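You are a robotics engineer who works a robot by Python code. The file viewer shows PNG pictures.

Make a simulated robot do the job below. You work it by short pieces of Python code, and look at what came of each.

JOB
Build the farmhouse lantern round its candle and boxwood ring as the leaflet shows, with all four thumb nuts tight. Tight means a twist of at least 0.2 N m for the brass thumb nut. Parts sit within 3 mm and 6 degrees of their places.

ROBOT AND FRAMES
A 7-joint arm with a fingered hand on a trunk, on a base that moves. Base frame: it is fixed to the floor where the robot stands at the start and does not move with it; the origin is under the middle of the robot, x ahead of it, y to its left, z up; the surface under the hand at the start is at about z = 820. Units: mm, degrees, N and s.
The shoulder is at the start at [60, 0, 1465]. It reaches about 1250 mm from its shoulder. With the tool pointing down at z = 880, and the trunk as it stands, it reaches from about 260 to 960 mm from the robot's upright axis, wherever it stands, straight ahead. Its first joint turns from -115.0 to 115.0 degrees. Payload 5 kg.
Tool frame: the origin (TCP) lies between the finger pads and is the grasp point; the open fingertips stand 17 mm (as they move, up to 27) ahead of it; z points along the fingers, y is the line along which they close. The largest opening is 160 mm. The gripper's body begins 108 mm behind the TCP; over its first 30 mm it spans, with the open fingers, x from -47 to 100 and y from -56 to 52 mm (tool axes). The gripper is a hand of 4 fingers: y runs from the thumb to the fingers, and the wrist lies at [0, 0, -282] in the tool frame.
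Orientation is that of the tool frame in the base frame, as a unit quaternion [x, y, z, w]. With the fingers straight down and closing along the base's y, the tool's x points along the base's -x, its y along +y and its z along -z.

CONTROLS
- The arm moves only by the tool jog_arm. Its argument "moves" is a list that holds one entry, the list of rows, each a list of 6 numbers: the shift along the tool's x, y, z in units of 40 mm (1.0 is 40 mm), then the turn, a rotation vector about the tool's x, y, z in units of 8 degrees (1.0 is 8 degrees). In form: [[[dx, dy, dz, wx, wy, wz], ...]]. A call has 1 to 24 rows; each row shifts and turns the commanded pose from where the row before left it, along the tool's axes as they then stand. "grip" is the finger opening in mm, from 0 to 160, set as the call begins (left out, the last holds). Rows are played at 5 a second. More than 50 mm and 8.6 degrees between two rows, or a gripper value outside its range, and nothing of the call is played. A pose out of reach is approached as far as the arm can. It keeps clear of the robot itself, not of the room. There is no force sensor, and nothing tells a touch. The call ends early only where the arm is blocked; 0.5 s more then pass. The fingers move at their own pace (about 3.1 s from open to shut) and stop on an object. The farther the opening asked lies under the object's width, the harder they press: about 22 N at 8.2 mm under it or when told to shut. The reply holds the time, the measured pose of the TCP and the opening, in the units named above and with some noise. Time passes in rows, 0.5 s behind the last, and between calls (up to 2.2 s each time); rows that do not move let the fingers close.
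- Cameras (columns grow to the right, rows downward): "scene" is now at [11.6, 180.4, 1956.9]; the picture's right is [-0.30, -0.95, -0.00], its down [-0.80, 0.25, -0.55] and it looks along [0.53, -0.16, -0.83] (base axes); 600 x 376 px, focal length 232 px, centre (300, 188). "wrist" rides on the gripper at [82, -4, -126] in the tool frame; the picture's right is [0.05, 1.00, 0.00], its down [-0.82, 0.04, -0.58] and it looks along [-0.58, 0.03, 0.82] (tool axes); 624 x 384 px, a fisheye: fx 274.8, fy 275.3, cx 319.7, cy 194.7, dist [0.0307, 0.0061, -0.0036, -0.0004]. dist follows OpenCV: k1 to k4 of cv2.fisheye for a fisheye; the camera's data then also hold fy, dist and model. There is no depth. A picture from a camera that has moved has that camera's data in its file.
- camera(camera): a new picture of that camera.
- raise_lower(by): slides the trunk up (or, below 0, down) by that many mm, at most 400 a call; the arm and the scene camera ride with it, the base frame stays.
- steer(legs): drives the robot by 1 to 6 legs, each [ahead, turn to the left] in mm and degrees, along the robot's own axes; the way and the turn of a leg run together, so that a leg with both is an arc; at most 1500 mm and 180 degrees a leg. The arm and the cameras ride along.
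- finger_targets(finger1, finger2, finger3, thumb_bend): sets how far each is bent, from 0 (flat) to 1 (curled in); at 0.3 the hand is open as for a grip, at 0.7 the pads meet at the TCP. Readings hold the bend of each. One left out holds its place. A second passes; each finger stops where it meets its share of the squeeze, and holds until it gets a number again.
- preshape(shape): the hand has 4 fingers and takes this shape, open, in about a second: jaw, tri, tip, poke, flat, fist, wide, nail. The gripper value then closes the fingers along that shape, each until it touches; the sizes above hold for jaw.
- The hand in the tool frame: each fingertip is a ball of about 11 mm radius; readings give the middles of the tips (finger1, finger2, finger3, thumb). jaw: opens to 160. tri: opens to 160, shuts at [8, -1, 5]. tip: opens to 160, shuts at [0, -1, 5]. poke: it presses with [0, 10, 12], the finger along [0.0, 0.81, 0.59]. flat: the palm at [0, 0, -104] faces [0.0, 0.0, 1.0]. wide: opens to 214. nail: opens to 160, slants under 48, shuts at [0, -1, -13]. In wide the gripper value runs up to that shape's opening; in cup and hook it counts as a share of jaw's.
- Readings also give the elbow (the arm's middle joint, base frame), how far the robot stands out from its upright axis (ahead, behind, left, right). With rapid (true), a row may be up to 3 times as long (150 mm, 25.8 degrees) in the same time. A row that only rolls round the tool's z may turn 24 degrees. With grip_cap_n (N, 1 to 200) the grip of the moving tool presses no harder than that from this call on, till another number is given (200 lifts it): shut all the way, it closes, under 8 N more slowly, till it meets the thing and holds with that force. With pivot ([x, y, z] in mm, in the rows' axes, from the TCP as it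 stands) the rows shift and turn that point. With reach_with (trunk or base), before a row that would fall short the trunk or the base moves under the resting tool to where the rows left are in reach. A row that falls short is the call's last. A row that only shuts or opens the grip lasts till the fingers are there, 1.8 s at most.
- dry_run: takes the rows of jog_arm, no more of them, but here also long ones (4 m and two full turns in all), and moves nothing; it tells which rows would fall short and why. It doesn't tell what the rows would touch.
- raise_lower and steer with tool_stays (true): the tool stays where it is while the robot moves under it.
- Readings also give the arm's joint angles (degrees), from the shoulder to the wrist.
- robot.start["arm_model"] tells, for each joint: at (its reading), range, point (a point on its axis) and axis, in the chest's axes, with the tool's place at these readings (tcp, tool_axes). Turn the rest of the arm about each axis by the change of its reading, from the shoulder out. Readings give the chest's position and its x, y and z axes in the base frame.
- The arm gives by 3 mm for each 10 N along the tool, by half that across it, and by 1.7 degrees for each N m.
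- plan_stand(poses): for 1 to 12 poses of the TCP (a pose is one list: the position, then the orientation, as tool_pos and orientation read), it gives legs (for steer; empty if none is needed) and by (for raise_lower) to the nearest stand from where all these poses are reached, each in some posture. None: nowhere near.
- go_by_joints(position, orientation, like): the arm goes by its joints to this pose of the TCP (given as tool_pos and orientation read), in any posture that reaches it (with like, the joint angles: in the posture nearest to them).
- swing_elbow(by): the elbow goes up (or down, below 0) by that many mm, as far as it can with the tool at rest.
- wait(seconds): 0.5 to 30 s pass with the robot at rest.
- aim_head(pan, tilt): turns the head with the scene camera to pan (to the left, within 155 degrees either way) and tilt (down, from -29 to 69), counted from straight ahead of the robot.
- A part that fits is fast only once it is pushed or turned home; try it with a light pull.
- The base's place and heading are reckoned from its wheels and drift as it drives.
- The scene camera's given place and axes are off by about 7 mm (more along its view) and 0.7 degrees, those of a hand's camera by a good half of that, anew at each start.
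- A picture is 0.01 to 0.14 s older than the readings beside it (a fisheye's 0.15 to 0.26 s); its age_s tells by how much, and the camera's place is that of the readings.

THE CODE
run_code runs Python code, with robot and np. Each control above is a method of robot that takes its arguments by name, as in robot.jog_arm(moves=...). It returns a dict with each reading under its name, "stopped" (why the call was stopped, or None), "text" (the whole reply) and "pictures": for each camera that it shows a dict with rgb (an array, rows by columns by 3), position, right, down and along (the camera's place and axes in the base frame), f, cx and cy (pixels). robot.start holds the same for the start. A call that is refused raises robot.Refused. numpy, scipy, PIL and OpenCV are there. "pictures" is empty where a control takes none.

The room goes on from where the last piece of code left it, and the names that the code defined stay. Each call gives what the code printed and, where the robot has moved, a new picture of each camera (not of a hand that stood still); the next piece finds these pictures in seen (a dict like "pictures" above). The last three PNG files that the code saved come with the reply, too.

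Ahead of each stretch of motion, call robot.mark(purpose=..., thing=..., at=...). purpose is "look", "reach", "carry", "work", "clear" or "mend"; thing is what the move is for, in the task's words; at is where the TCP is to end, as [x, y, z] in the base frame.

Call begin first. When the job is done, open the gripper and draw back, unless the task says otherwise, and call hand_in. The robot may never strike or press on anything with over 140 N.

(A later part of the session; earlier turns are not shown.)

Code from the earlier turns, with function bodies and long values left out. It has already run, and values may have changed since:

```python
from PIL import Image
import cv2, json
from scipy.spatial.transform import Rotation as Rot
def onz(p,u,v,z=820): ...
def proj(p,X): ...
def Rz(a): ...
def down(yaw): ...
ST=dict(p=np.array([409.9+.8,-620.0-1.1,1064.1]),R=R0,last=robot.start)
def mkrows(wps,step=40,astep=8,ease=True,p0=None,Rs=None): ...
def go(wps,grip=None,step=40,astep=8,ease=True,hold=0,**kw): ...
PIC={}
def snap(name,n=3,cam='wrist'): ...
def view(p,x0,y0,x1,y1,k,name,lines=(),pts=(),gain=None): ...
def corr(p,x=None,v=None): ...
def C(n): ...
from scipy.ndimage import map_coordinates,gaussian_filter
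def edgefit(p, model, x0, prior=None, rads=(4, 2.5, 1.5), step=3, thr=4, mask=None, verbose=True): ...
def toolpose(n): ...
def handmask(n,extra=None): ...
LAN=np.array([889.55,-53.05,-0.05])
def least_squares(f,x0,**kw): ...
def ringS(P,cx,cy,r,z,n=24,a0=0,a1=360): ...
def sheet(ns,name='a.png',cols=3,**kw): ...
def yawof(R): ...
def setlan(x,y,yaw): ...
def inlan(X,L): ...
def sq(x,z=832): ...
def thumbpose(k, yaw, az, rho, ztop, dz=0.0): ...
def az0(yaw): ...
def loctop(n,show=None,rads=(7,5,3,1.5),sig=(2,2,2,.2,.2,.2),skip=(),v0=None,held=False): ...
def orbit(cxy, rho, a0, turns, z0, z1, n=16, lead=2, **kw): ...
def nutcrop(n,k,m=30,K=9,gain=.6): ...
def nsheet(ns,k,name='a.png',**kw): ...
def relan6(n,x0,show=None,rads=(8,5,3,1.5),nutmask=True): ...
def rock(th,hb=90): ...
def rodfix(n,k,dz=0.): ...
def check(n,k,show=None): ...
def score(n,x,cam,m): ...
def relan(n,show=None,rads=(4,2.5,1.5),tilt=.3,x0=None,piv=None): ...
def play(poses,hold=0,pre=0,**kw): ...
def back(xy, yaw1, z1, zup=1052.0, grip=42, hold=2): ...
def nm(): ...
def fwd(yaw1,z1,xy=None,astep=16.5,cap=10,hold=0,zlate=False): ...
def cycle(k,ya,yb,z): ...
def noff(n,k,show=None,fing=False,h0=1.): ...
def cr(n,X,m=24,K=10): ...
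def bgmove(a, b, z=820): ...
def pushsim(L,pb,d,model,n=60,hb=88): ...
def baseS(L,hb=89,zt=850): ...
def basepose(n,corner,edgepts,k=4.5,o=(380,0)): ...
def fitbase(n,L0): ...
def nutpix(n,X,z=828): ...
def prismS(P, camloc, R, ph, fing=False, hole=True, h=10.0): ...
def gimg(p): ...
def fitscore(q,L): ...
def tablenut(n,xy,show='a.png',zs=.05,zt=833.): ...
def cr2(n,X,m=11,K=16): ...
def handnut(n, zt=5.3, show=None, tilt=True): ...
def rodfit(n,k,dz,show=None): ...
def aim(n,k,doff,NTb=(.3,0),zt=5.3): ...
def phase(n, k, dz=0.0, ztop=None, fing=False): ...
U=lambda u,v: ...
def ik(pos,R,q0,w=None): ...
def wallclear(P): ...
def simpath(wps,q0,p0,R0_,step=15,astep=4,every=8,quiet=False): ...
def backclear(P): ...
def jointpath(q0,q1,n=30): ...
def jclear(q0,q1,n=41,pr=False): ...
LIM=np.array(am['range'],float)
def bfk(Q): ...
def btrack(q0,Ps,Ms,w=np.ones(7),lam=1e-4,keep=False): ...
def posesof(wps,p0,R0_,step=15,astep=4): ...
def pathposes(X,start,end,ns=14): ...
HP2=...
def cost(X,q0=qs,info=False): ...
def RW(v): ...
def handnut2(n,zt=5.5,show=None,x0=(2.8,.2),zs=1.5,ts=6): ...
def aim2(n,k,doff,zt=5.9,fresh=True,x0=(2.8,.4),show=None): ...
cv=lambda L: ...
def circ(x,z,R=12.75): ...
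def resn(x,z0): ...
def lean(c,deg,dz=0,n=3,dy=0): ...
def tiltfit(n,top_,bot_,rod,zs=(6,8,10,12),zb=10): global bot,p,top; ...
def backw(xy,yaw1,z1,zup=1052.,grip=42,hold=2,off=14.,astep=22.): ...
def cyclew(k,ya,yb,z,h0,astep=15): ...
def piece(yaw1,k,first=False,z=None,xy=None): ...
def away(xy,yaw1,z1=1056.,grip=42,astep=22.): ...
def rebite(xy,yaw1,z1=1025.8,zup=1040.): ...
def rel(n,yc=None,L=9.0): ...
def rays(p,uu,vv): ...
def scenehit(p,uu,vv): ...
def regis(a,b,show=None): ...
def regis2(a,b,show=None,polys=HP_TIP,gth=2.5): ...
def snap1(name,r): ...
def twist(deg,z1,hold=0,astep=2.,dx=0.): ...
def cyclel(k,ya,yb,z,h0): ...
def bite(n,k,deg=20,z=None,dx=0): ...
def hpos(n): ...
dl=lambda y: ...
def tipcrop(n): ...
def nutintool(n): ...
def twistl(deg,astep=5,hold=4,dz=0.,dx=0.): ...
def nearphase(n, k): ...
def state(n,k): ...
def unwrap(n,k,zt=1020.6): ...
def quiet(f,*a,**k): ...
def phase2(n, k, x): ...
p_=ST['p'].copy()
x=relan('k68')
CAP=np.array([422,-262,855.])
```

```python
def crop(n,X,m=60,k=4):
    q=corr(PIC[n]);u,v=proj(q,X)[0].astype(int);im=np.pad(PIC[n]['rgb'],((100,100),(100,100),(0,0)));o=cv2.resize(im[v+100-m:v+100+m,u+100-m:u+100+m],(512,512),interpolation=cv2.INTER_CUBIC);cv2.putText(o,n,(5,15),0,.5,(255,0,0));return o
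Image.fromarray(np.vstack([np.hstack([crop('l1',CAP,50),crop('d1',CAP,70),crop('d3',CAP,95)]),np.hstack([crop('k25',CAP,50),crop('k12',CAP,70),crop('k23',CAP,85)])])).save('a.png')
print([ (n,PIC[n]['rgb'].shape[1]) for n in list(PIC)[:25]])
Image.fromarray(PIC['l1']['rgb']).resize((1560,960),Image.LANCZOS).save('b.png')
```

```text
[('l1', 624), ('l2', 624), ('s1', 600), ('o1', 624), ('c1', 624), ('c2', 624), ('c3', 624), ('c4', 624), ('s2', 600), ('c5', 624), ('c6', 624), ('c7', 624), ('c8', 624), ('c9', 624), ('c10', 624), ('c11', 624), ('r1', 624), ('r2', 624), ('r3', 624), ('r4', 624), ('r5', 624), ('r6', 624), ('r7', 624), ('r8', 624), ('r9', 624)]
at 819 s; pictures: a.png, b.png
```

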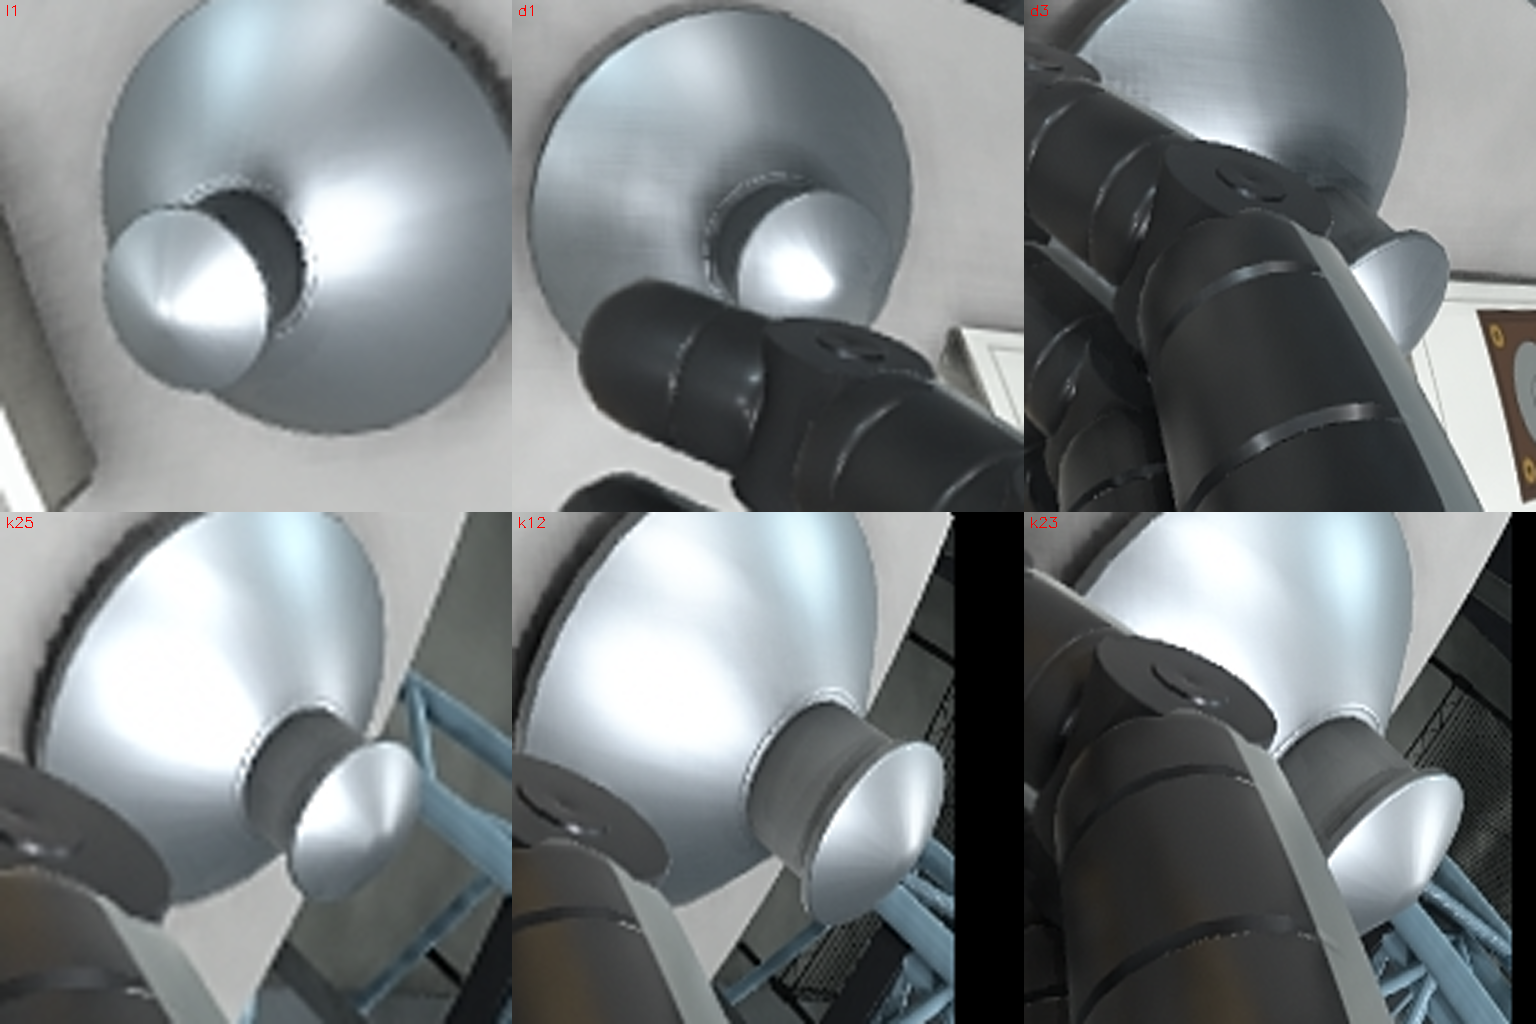

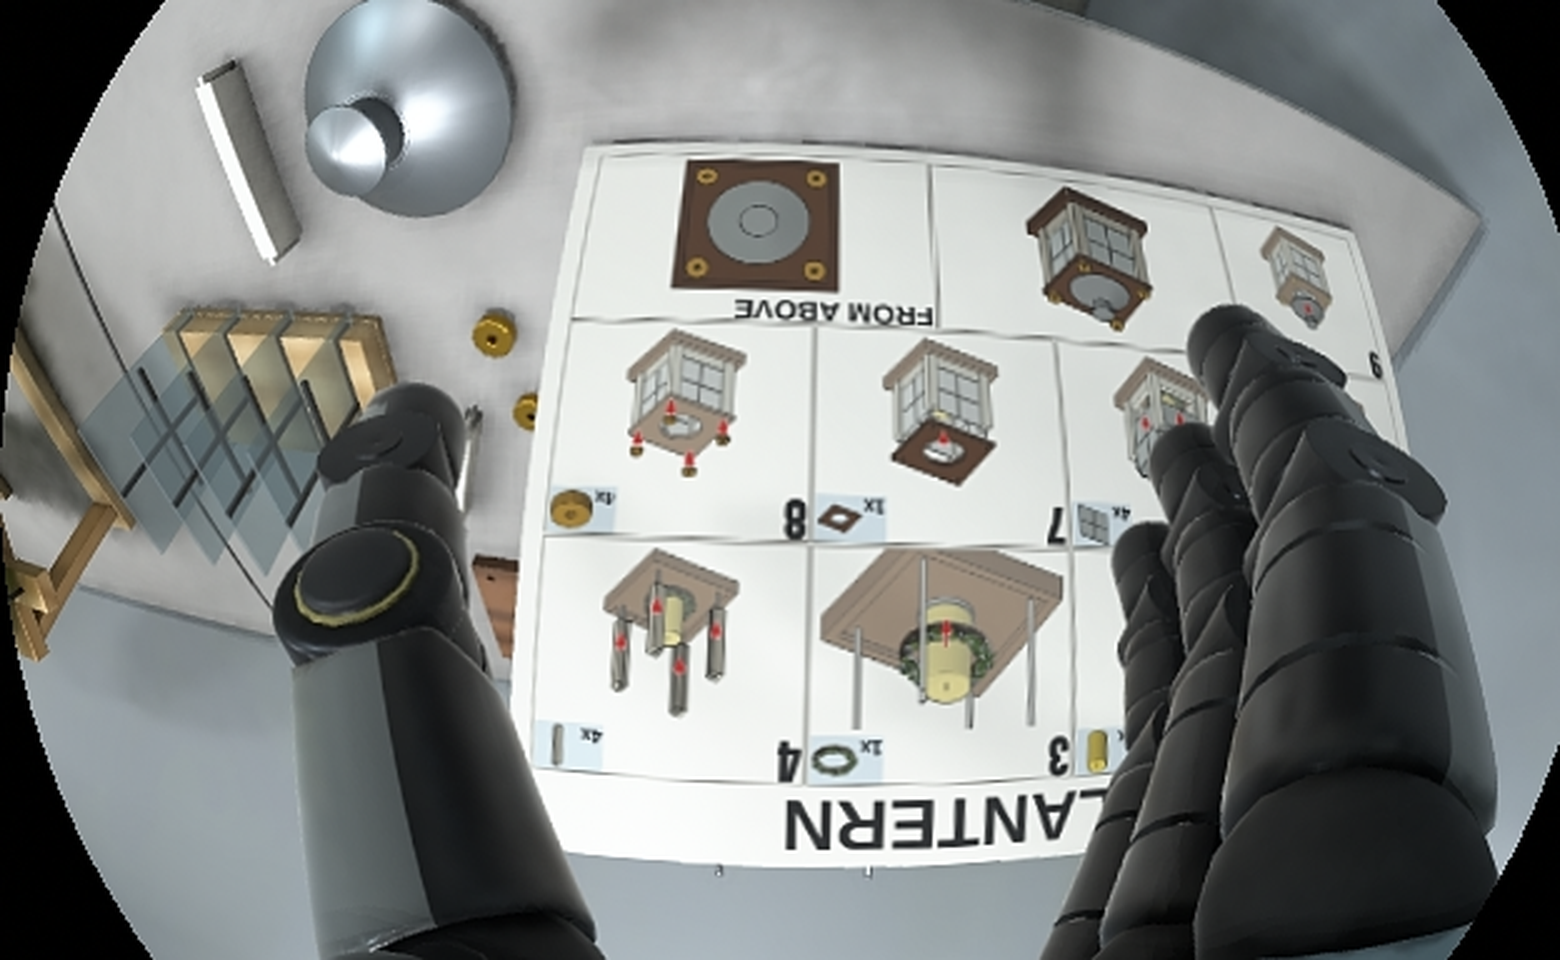

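```python
D={('l1',50):[[(105,200),(112,120),(140,55),(190,5),(420,5),(475,70),(505,130),(508,320),(470,385),(400,425),(330,434),(260,420),(215,395)],[(105,270),(125,228),(175,207),(225,228),(260,275),(267,320),(250,368),(200,390),(150,370),(115,325)],[(195,200),(235,188),(280,210),(303,255),(298,300),(272,330)]],
('d1',70):[[(20,200),(35,130),(75,65),(140,22),(220,8),(300,35),(365,95),(398,185),(385,280),(360,320),(30,280),(60,340)],[(227,265),(245,220),(300,190),(350,205),(380,255)],[(205,240),(225,200),(270,180)]],
('k25',50):[[(38,230),(55,165),(100,85),(160,20),(350,15),(378,70),(180,390)],[(290,345),(300,295),(340,250),(385,230),(415,245),(420,280),(400,330),(360,372),(320,388),(298,375)],[(245,290),(252,250),(280,212),(315,197),(345,207)]],
('k12',70):[[(15,235),(35,160),(80,75),(130,10),(345,15),(160,395)],[(295,380),(305,330),(345,270),(400,232),(428,245),(430,285),(400,345),(350,400),(315,410)],[(237,285),(250,240),(285,200),(320,190),(345,200)]]}
OB=[]
for (n_,m),Ls in D.items():
    q=corr(PIC[n_]);u,v=proj(q,CAP)[0].astype(int);OB.append((n_,q,[(np.array(L)+.5)*2*m/512-.5+[u-m,v-m] for L in Ls]))
def rc(x):
    o=[]
    for j,(n_,q,Ls) in enumerate(OB):
        c=x[:2]+x[8+2*j:10+2*j]
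        for i,L in enumerate(Ls):
            R_,z=x[2+2*i:4+2*i];Xs=np.array([onz(q,u,v,z) for u,v in L]);d=np.linalg.norm(Xs-q['position'],axis=1);o+=list((np.linalg.norm(Xs[:,:2]-c,axis=1)-R_)*275/d)
    return np.r_[o,x[8:]/1.5]
s=least_squares(rc,np.r_[422,-262,56,828,20,885,16,860,np.zeros(8)],loss='soft_l1',f_scale=.7);CX=s.x;print(CX.round(1),np.median(np.abs(s.fun)).round(2))
cl=lambda R_,z,c:[(np.r_[c+R_*np.array([np.cos(a),np.sin(a)]),z],np.r_[c+R_*np.array([np.cos(a+.15),np.sin(a+.15)]),z]) for a in np.arange(0,6.28,.3)]
c=CX[:2];L=sum([cl(CX[2+2*i],CX[3+2*i],c) for i in range(3)],[])+cl(CX[2],820,c)+cl(CX[6],CX[5]-3,c)
q=corr(PIC['k12']);u,v=proj(q,CAP)[0].astype(int);view(q,u-90,v-90,min(u+70,624),v+75,7,'a.png',lines=L,gain=.8)
q=corr(PIC['k22']);u,v=proj(q,CAP)[0].astype(int);view(q,u-90,v-110,min(u+90,624),v+60,6,'b.png',lines=L,gain=.8)
```

```text
[ 417.  -264.2   57.8  830.    20.5  883.    17.2  860.     3.     0.3    0.6    0.6   -1.3   -0.6   -0.9   -0.3] 0.43
at 819 s; pictures: a.png, b.png
```

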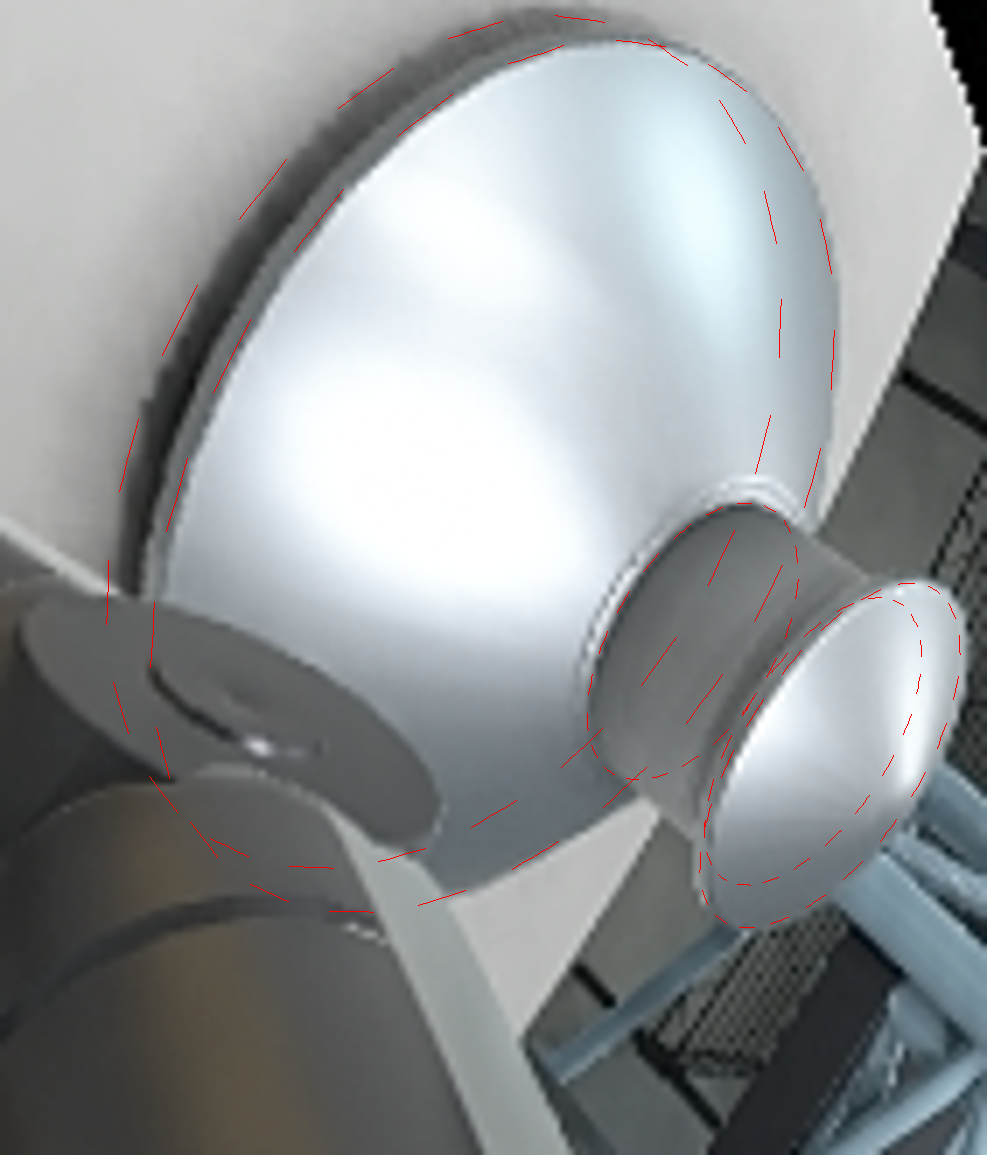

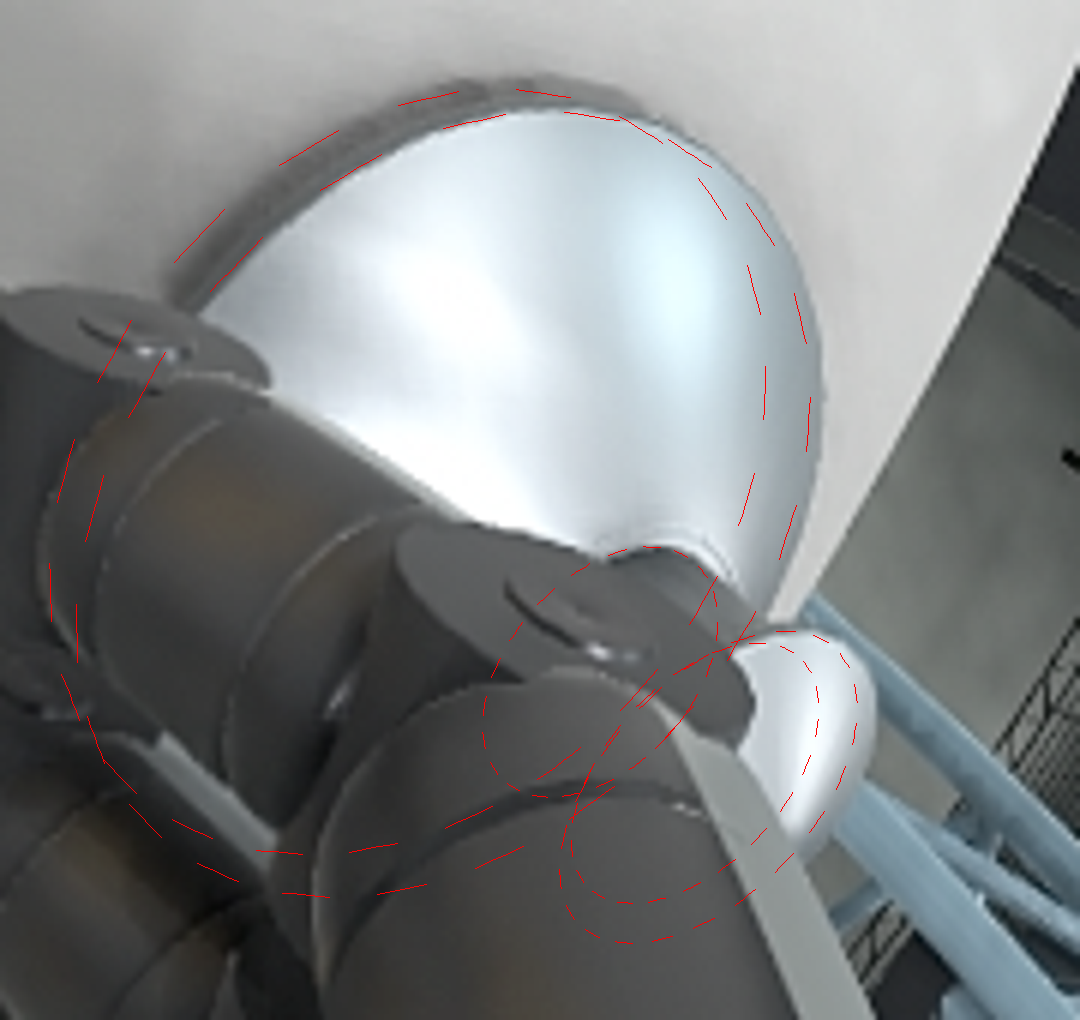

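```python
q=corr(PIC['l1']);LB=onz(q,234,58.8,820);print('leaflet foot',LB.round(0))
LT=np.array([596,-172,1086.]);ed=np.array([.1,1,0]);ed/=np.linalg.norm(ed)
LEAF=np.array([LB+(LT-LB)*a+ed*b for a in np.linspace(0,1,16) for b in np.arange(0,360,15)]+[np.r_[LT[0]+d,LT[1]+30,z] for d in(-20,20,60) for z in(830,900)])
HT=np.vstack([HP2,[[30,135,-13],[-30,135,-13],[30,105,15],[-30,105,15],[42,100,-60],[-42,100,-60],[0,-92,-55],[0,-60,17],[0,58,17]]])
CAPP=np.array([[58*np.cos(a),58*np.sin(a),52] for a in np.arange(0,6.28,.5)]+[[42*np.cos(a),42*np.sin(a),57] for a in np.arange(0,6.28,.8)])
from scipy.spatial import cKDTree;KT=cKDTree(LEAF)
def simrep(W,q0,p0,R0_,pts=HT,pr=0):
    Ps,Ms=posesof(W,p0,R0_);H=btrack(q0,Ps,Ms)[0];Hp=np.einsum('kij,mj->kmi',Ms[0],pts)+Ps[0][:,None];J=bfk(H)[3]
    fa=np.concatenate([J[:,3,None]+(J[:,5]-J[:,3])[:,None]*f for f in np.linspace(0,1,6)],1)
    print('end',H[-1].round(0),'min|q6| %.0f'%np.abs(H[:,5]).min(),'lim %.0f'%np.minimum(H-LIM[:,0],LIM[:,1]-H).min(),'maxdq %.1f'%np.abs(np.diff(H,axis=0)).max(),'leaf %.0f'%KT.query(Hp.reshape(-1,3))[0].min(),'forearm-leaf %.0f'%KT.query(fa.reshape(-1,3))[0].min(),'elbow',J[-1,3].round(0),'elbow ymin %.0f'%J[:,3,1].min(),'n',len(H))
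    if pr:print(H[::pr].round(0))
    return H[-1]
qn=ST['last']['joint angles']
for ye in(-90,-110,-130):
    W=[([790,-60,1085],down(-35)),([730,-270,1075],down(ye*.8)),([620,-350,1040],down(ye)),([480,-330,985],down(ye)),([418,-268,935],down(ye)),([416,-264,877],down(ye))]
    qc=simrep(W,qn,ST['p'],ST['R'])
    Wb=[([416,-268,905],down(ye)),([480,-335,975],down(ye)),([620,-350,1050],down(ye)),([750,-260,1110],down(ye)),([865,-75,1110],down(ye)),([880,-50,1066],down(ye))]
    simrep(Wb,qc,[416,-264,877],down(ye),pts=np.vstack([HT,CAPP]))
```

```text
leaflet foot [ 450. -175.  820.]
end [  90.   80.   31.  134. -133.   44.   57.] min|q6| 33 lim 8 maxdq 3.5 leaf 49 forearm-leaf 213 elbow [ 229. -497. 1512.] elbow ymin -497 n 50
end [ 40.  67.  50. 101. -69.  50.  44.] min|q6| 31 lim 11 maxdq 3.5 leaf 43 forearm-leaf 221 elbow [ 594. -274. 1634.] elbow ymin -495 n 50
end [  89.   79.   30.  134. -134.   42.   79.] min|q6| 30 lim 8 maxdq 3.7 leaf 71 forearm-leaf 214 elbow [ 241. -496. 1519.] elbow ymin -496 n 50
end [ 39.  66.  48. 101. -67.  48.  63.] min|q6| 29 lim 11 maxdq 3.7 leaf 44 forearm-leaf 221 elbow [ 596. -264. 1644.] elbow ymin -494 n 50
end [  88.   79.   29.  134. -134.   41.  101.] min|q6| 27 lim 8 maxdq 4.0 leaf 53 forearm-leaf 214 elbow [ 253. -494. 1526.] elbow ymin -494 n 53
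end [ 37.  64.  46. 101. -64.  46.  82.] min|q6| 26 lim 11 maxdq 4.0 leaf 43 forearm-leaf 221 elbow [ 599. -253. 1655.] elbow ymin -492 n 50
at 819 s; pictures: none, as the robot has not moved
```

```python
robot.mark(purpose='reach',thing='metal cap',at=[416.,-264.,877.]);ye=-110
W=[([790,-60,1085],down(-35)),([730,-270,1075],down(ye*.8)),([620,-350,1040],down(ye)),([480,-330,985],down(ye)),([418,-268,932],down(ye))]
r=go(W,grip=70,step=42,hold=3);ST['yaw']=float(ye);print(r['fingertips'])
def capfit(n,c0,dz=0.,show=None,P=None,free=False):
    p=C(n);m=handmask(n)
    def md(x):
        Pp=lambda a,b_,h:np.r_[x[:2],x[2]]+Rot.from_rotvec([x[3],x[4],0],degrees=True).apply([a,b_,h]);a=p['position']-np.r_[c0,830+dz];az=np.degrees(np.arctan2(a[1],a[0]))
        return ringS(Pp,0,0,x[5],0,24,az+85,az+275)+ringS(Pp,0,0,x[5],-2.5,24,az-70,az+70)+ringS(Pp,0,0,x[6],53,20,az+80,az+280)+ringS(Pp,0,0,x[6],52,12,az-70,az+70)
    x0=np.r_[c0,830.5+dz,0,0,57.8,20.5];sg=np.array([10,10,3 if free else .7,2 if free else .1,2 if free else .1,.3,.3])
    x,L=edgefit(p,md,x0,rads=(6,3,2),step=2,thr=4,mask=m,prior=lambda x:(x-x0)/sg)
    if show:
        u,v=proj(p,np.r_[x[:2],850+dz])[0].astype(int);view(p,max(u-130,0),max(v-130,0),min(u+130,624),min(v+110,384),4.5,show,lines=L,gain=.8)
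    return x
snap('p1',n=6);x=capfit('p1',np.array([416,-264.5]),show='a.png');pt,Rt=toolpose('p1');print(pt.round(1),Rt.inv().apply(np.r_[x[:2],872]-pt).round(1))
```

```text
t 823.6 pos [415.4, -266.3, 930.7] err [-2.6  1.7 -1.3] rot err [-0.1 -0.3 -0.1] w 69.6 q [89.6, 73.1, 32.1, 138.7, -129.7, 40.9, 78.5] stop None
[[30.1, 124.8, -15.2], [-0.3, 45.5, 6.1], [-29.4, 121.5, -13.1], [0.5, -46.8, 4.2]]
fit [419.01, -264.99, 830.63, -0.23, -0.05, 58.28, 21.17] sd [0.07, 0.24, 0.67, 0.1, 0.07, 0.19, 0.11] n 210 med 0.15
[ 416.  -266.6  931.9] [ 2.5  1.9 59.9]
at 824 s; pictures: scene, wrist, a.png
```

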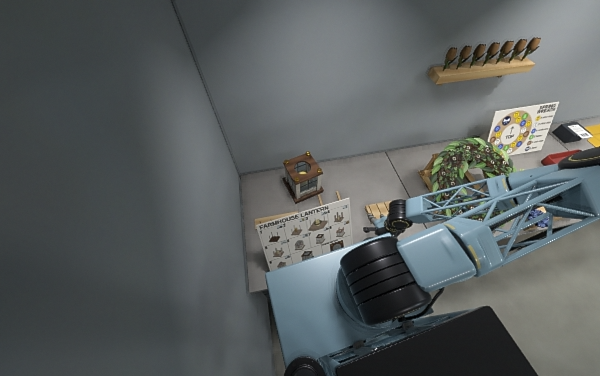

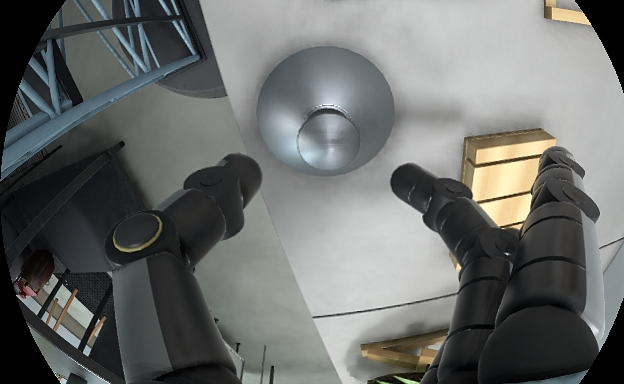

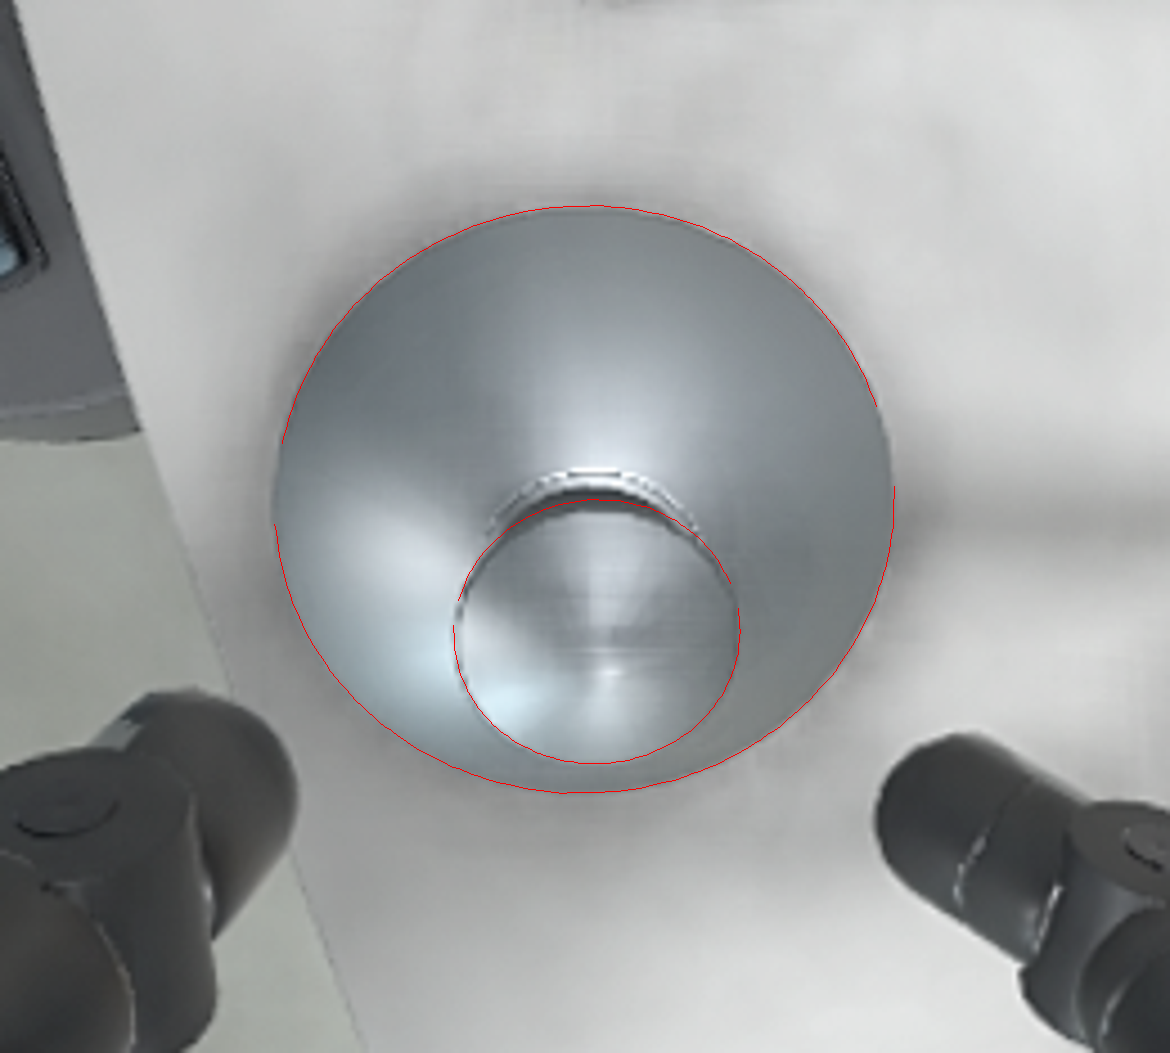

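```python
cmd=ST['p']+np.r_[x[:2]-pt[:2],0];cmd[2]=877.
r=go([(np.r_[cmd[:2],915],None),(cmd,None)],step=16,grip=58,hold=3)
snap('p2',n=6);x=capfit('p2',x[:2],show='a.png');pt,Rt=toolpose('p2');e=Rt.inv().apply(np.r_[x[:2],x[2]+41.5]-pt);print(pt.round(1),'neck in tool',e.round(1),r['fingertips'])
```

```text
t 825.7 pos [419.3, -263.4, 875.9] err [-1.7  3.  -1.1] rot err [ 0.  -0.3 -0.1] w 57.9 q [88.9, 80.1, 30.0, 134.1, -133.9, 42.7, 79.5] stop None
fit [419.26, -264.61, 831.78, -0.02, 0.19, 58.14, 20.95] sd [0.09, 0.29, 0.52, 0.09, 0.08, 0.22, 0.13] n 210 med 0.23
[ 419.7 -263.2  877.8] neck in tool [-1.4  0.   4.5] [[29.9, 114.9, -7.1], [-0.9, 39.3, 6.0], [-29.8, 125.1, -14.5], [-0.2, -42.3, 4.3]]
at 826 s; pictures: scene, wrist, a.png
```

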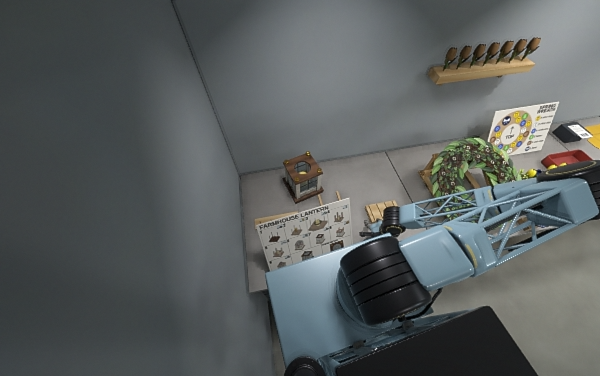

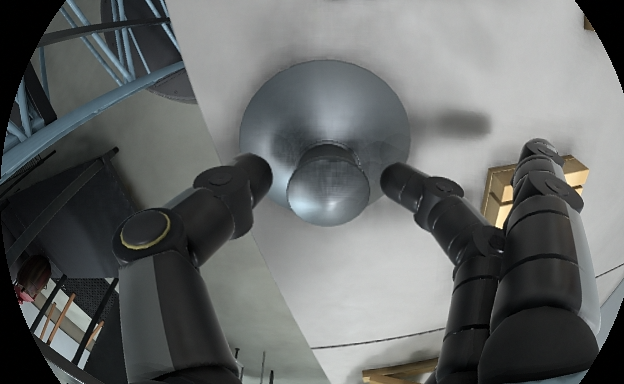

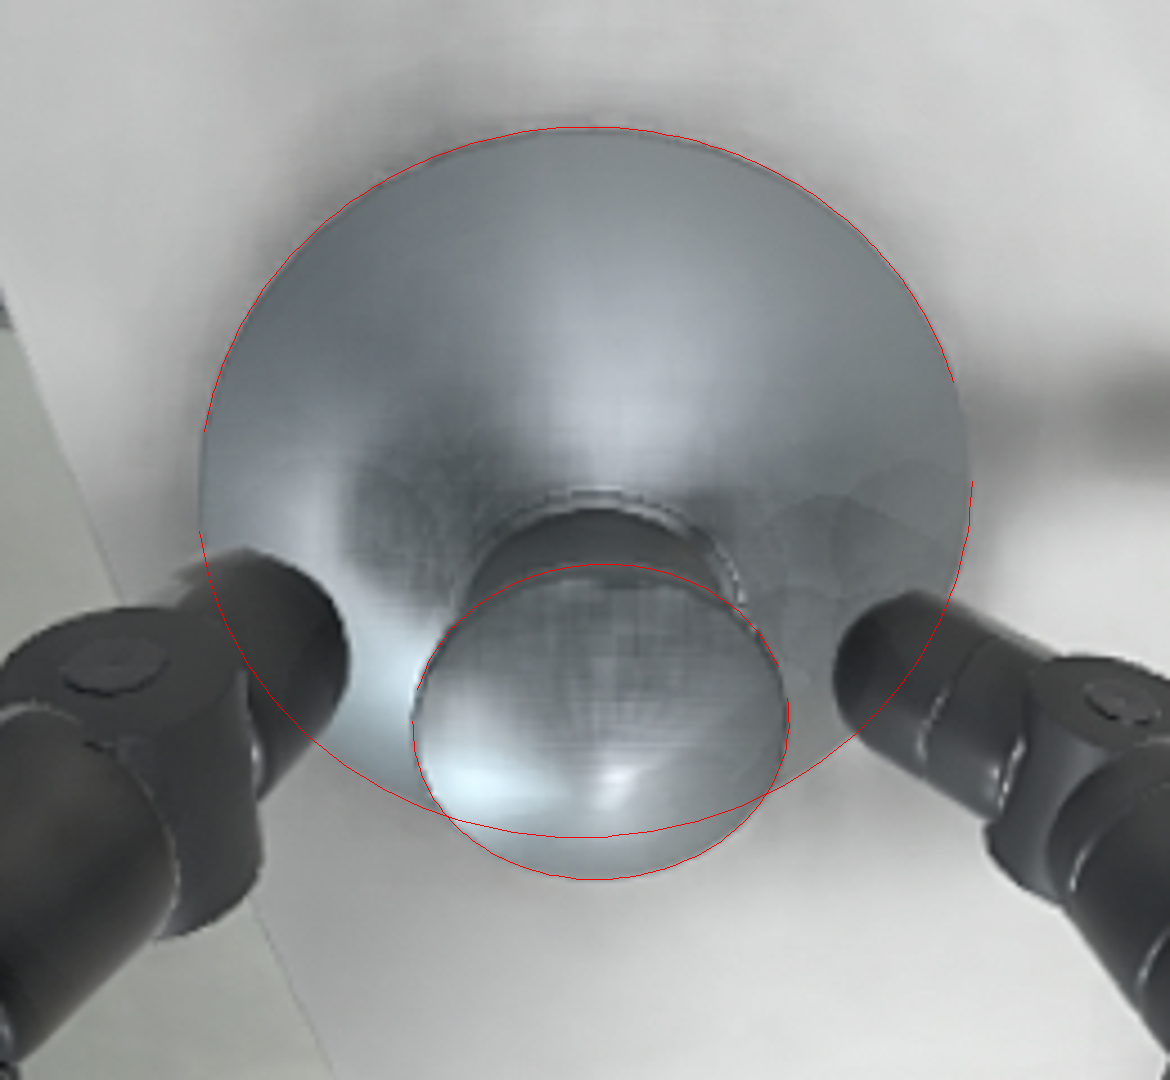

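```python
p_=ST['p']+ST['R'].apply([-1.2,.5,.3]);R=ST['R']
r=play([(p_,R)],hold=6,grip=20,grip_cap_n=16);snap('p3',n=5);x3=capfit('p3',x[:2],free=True);pt3,Rt3=toolpose('p3');print('rim centre in tool',Rt3.inv().apply(x3[:3]-pt3).round(2))
t=np.array(r['fingertips'])
if 44<t[1,1]-t[3,1]<62:
    robot.mark(purpose='carry',thing='metal cap',at=[881.,-50.,1057.])
    r=play([(p_+[0,dy,z],R) for dy,z in((0,4),(0,12),(-2,22),(-5,32))],hold=3);snap('p4',n=5);pt,Rt=toolpose('p4');c=pt+Rt.apply(Rt3.inv().apply(x3[:3]-pt3))
    x4=capfit('p4',c[:2],dz=c[2]-830.5,free=True,show='a.png');print('rim centre in tool',Rt.inv().apply(x4[:3]-pt).round(2))
```

```text
t 827.6 pos [418.9, -263.9, 877.3] err [-2.1  3.8  0.6] rot err [ 0.  -0.3 -0.1] w 31.5 q [89.0, 80.1, 30.0, 133.9, -133.9, 42.5, 79.4] stop None
  elbow [240.8, -496.7, 1515.7] tips [[29.9, 102.6, 1.8], [0.2, 23.7, 5.4], [-29.7, 101.3, 2.5], [-0.7, -27.8, 4.2]]
fit [417.69, -264.65, 834.84, 1.58, 1.66, 57.76, 20.42] sd [0.09, 0.28, 0.57, 0.23, 0.11, 0.22, 0.18] n 180 med 0.2
rim centre in tool [ 0.7 -1.5 44.1]
t 829.1 pos [419.2, -267.9, 908.9] err [-1.8  4.8  0.2] rot err [ 0.  -0.3 -0.1] w 31.5 q [89.1, 75.7, 31.2, 136.4, -130.9, 41.1, 78.4] stop None
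  elbow [237.6, -493.8, 1557.2] tips [[30.0, 99.3, 2.7], [0.2, 23.7, 5.4], [-29.9, 97.8, 4.3], [-0.7, -27.8, 4.2]]
fit [415.88, -268.11, 865.4, 0.64, 2.43, 57.82, 20.4] sd [0.08, 0.28, 0.56, 0.2, 0.1, 0.22, 0.18] n 190 med 0.18
rim centre in tool [ 0.5 -1.8 43.5]
at 829 s; pictures: scene, wrist, a.png
```

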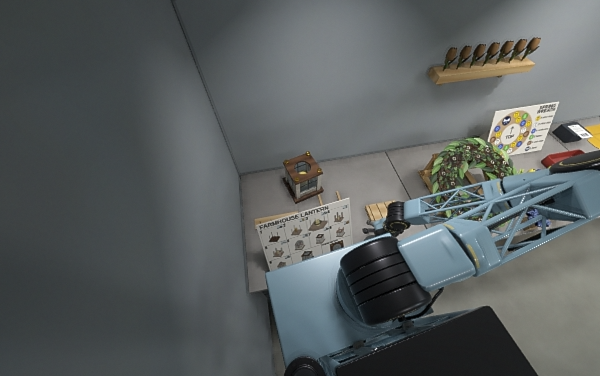

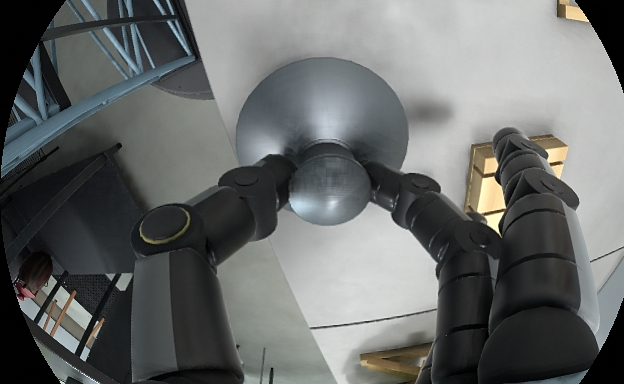

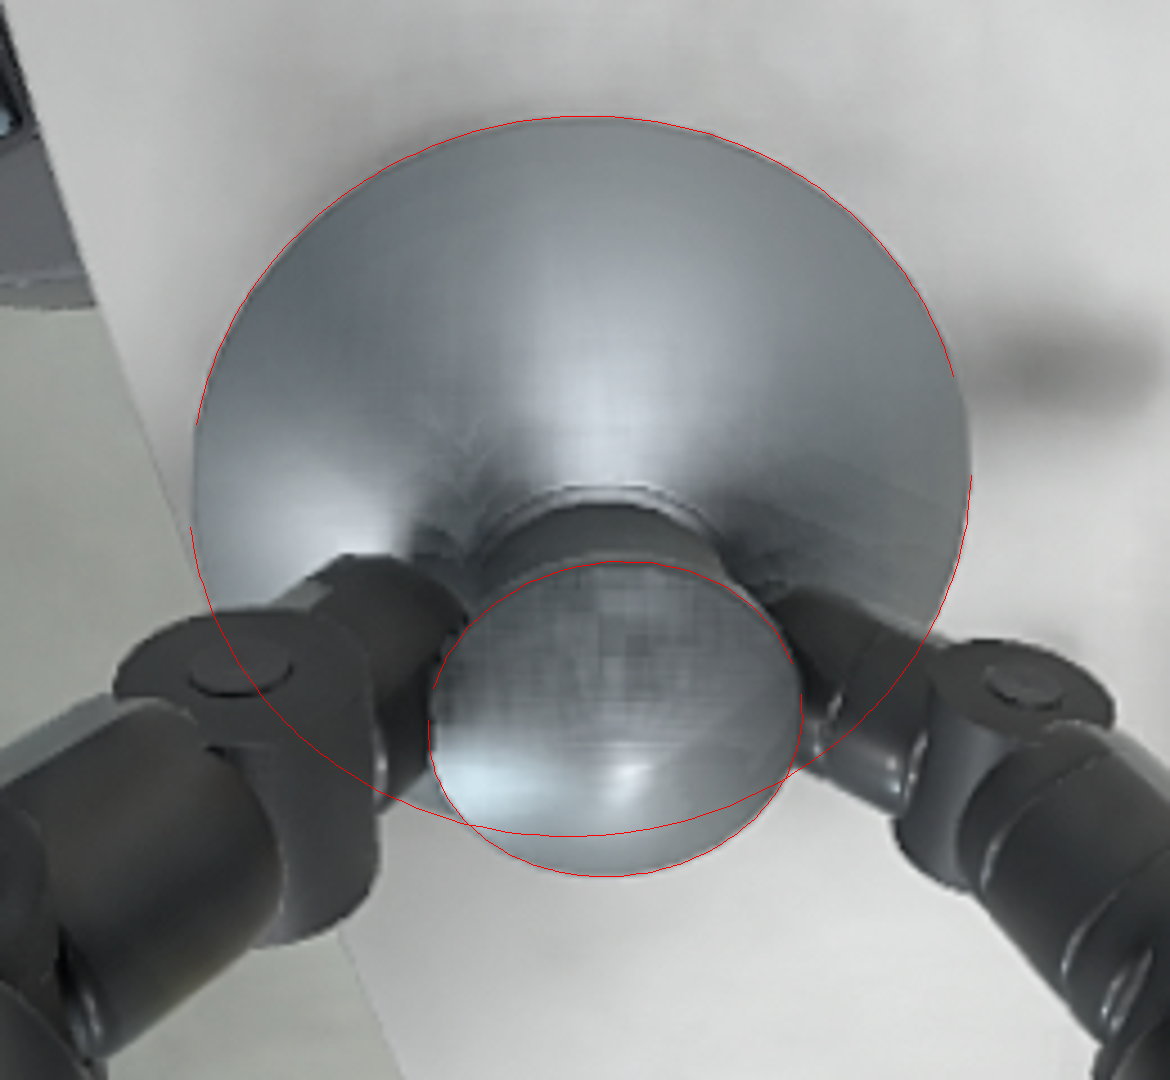

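```python
L_=LAN.copy();RAY=[]
for n_ in('k21','m52','m53','k49','k51','k52','k54','k56','k59','m57','k48'):
    setlan(880.6,-50,9.);x=quiet(relan,n_);p=C(n_);im=p['rgb'].astype(float)
    M=(im[...,0]>150)&(im[...,1]>140)&(im[...,1]-im[...,2]>45)&(im[...,1]>.9*im[...,0]);from scipy import ndimage as ni
    lab,nl=ni.label(ni.binary_opening(ni.binary_fill_holes(M),iterations=2));j=1+np.argmax(ni.sum(lab>0,lab,range(1,nl+1)));F=ni.binary_erosion(lab==j,iterations=4);g=im.mean(2);d=(ni.median_filter(g,9)-gaussian_filter(g,.6))*F
    v,u=np.unravel_index(np.argmax(d),d.shape);w=np.clip(d[v-3:v+4,u-3:u+4]-.3*d[v,u],0,None)
    if w.shape!=(7,7):continue
    yy,xx=np.mgrid[-3:4,-3:4];uu,vv=u+(xx*w).sum()/w.sum(),v+(yy*w).sum()/w.sum();D_=rays(p,np.array([uu]),np.array([vv]))[0]
    Q=(Rz(x[2])*Rot.from_rotvec([x[4],x[5],0],degrees=True)).inv() if False else Rz(-x[2]);RAY.append((n_,Q.apply(p['position']-np.r_[x[:2],x[3]]),Q.apply(D_),d[v,u]))
A_=sum(np.eye(3)-np.outer(d,d) for n_,o,d,s_ in RAY);b_=sum((np.eye(3)-np.outer(d,d))@o for n_,o,d,s_ in RAY);Wk=np.linalg.solve(A_,b_);print('wick in lantern',Wk.round(1))
for n_,o,d,s_ in RAY:print(n_,(o+d*(Wk[2]-o[2])/d[2])[:2].round(1),round(s_))
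ims=[]
for n_ in('k59','k21','m52'):
    setlan(880.6,-50,9.);x=quiet(relan,n_);L=cl(44,862+x[3],x[:2])+cl(25,Wk[2]-3+x[3],x[:2]);p=C(n_);u,v=proj(p,np.r_[x[:2],880])[0].astype(int);view(p,u-70,0,u+70,120,5,'t.png',lines=L,gain=.8);ims.append(np.array(Image.open('t.png'))[:,:,:3])
Image.fromarray(np.hstack(ims)).save('a.png');setlan(*L_)
```

```text
wick in lantern [  0.2  -1.6 932.7]
k21 [ 0.4 -1.9] 64
m52 [ 0.4 -2.1] 71
m53 [ 0.  -1.5] 95
k49 [-0.5 -1.4] 68
k51 [ 0.9 -2. ] 62
k52 [ 0.5 -1.7] 93
k54 [ 0.3 -1.6] 56
k56 [ 0.9 -1.7] 78
k59 [-0.4 -1. ] 40
m57 [-0.7 -1.1] 71
k48 [-0.  -1.2] 82
at 829 s; pictures: t.png
```

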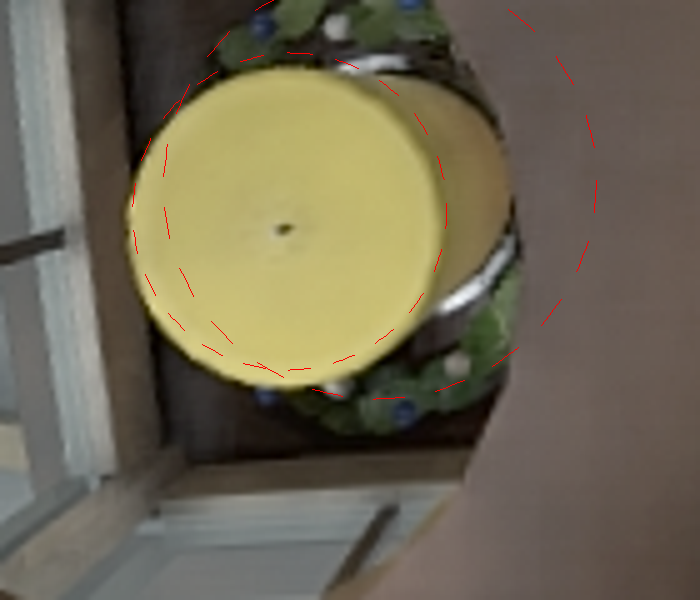

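```python
import inspect
robot.mark(purpose='carry',thing='metal cap',at=[881,-50,1054])
Rl=Rot.from_rotvec([-0.64,-2.43,0],degrees=True)*down(-110)
off=Rl.apply([0.5,-1.8,43.5]);print(off)
pH=np.array([881.9-off[0],-50.3-off[1]-2,1085]);print(pH)
W=[((480,-335,975),down(-110)),((620,-350,1050),down(-110)),((750,-260,1110),Rl),((860,-85,1110),Rl),(tuple(pH),Rl)]
W=[(np.array(a,float),b) for a,b in W]
simrep(W,np.array(ST['last']['joint angles']),ST['p'],ST['R'],pts=np.vstack([HT,CAPP]))
rows,poses=mkrows(W,40,8,True);print(len(rows))
```

```text
[  0.3   0.6 -43.5]
[ 881.6  -52.9 1085. ]
end [ 39.  63.  49. 103. -68.  47.  66.] min|q6| 29 lim 11 maxdq 3.8 leaf 57 forearm-leaf 229 elbow [ 587. -265. 1663.] elbow ymin -486 n 46
20
at 829 s; pictures: none, as the robot has not moved
```

```python
r=go(W,hold=3)
snap('q1',4);print(r['gripper_width'],r['fingertips'])
view(PIC['q1'],0,0,624,384,2.4,'q1.png',gain=.8)
```

```text
t 833.8 pos [878.9, -51.8, 1082.7] err [-2.7  1.1 -2.3] rot err [-0.1  0.1 -0.2] w 31.5 q [39.5, 63.9, 49.3, 102.9, -69.4, 46.9, 66.7] stop None
31.5 [[30.0, 99.3, 2.7], [0.2, 23.7, 5.4], [-29.9, 97.8, 4.3], [-0.7, -27.8, 4.2]]
at 834 s; pictures: scene, wrist, q1.png
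```

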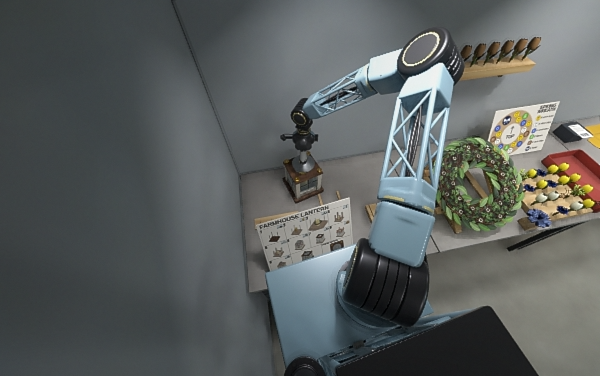

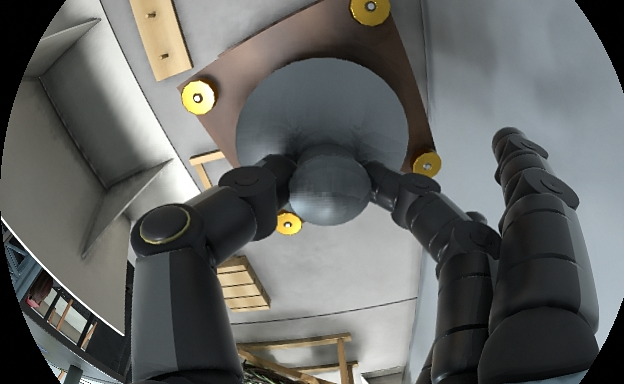

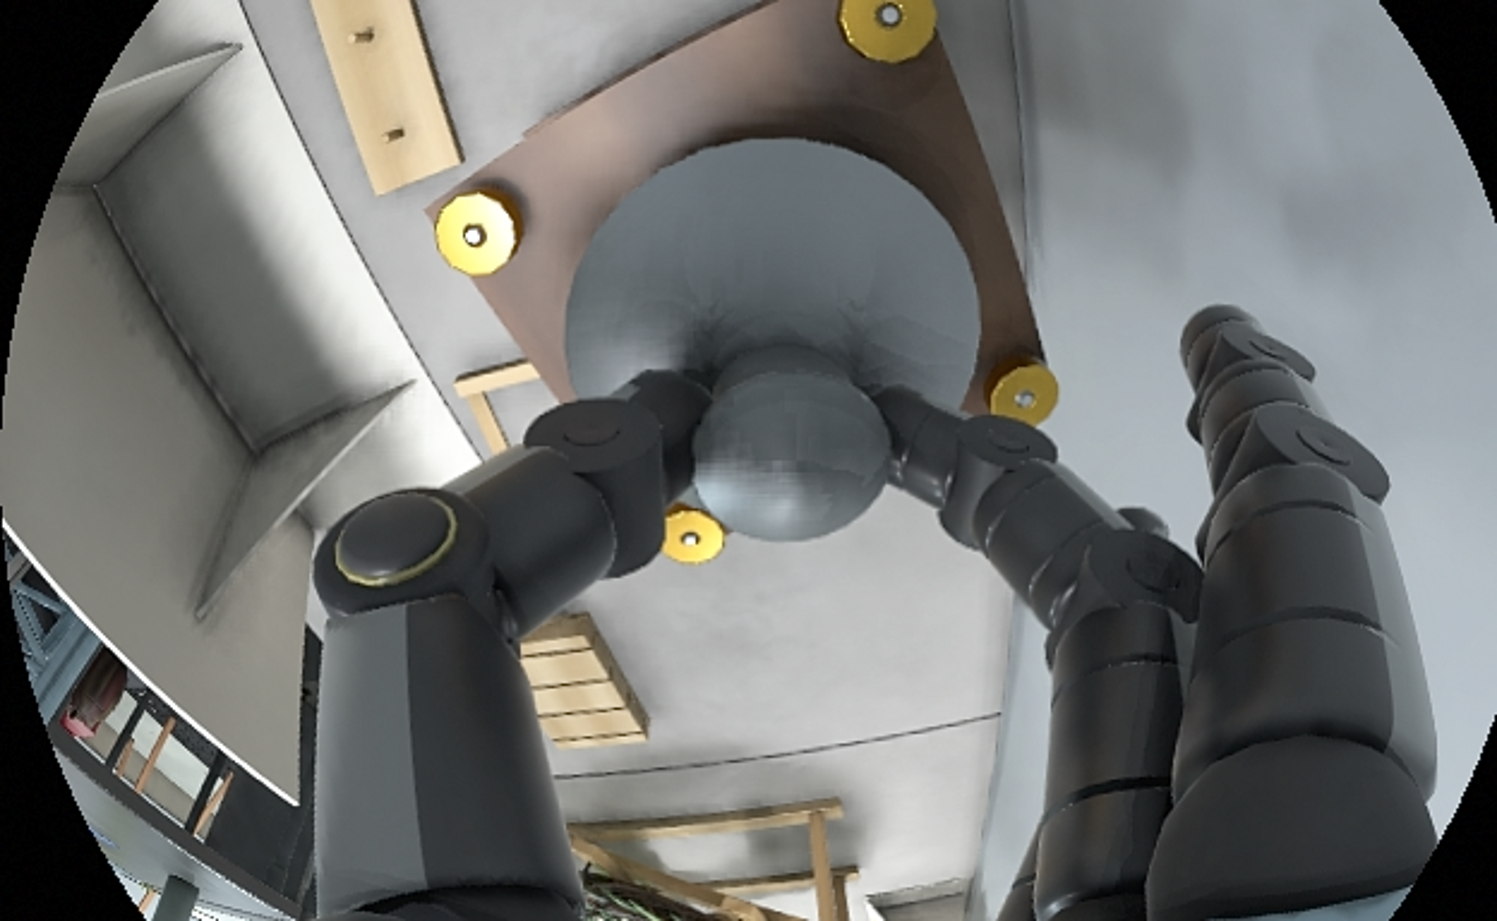

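```python
tp,tR=toolpose('q1');print(tp,(tR*down(-110).inv()).as_rotvec(degrees=True))
cc=tp+tR.apply([0.5,-1.8,43.5]);print(cc)
xc=capfit('q1',cc[:2],dz=cc[2]-830.5,free=True,show='c.png');print(xc)
xl=relan('q1',show='l.png',piv=np.array(LAN[:2]));print(xl)
```

```text
[ 879.7  -54.7 1083.8] [-0.9 -2.4 -0.1]
[ 880.1  -54.3 1040.2]
fit [879.59, -55.33, 1039.26, -1.63, 0.24, 58.23, 21.28] sd [0.14, 0.67, 1.31, 0.31, 0.14, 0.48, 0.51] n 116 med 0.3
[ 879.6  -55.3 1039.3   -1.6    0.2   58.2   21.3]
fit [880.76, -50.51, 8.77, 0.27, 0.1, 0.1] sd [0.16, 0.04, 0.05, 0.16, 0.14, 0.31] n 211 med 0.05
[880.8 -50.5   8.8   0.3   0.1   0.1]
at 834 s; pictures: c.png, l.png
```

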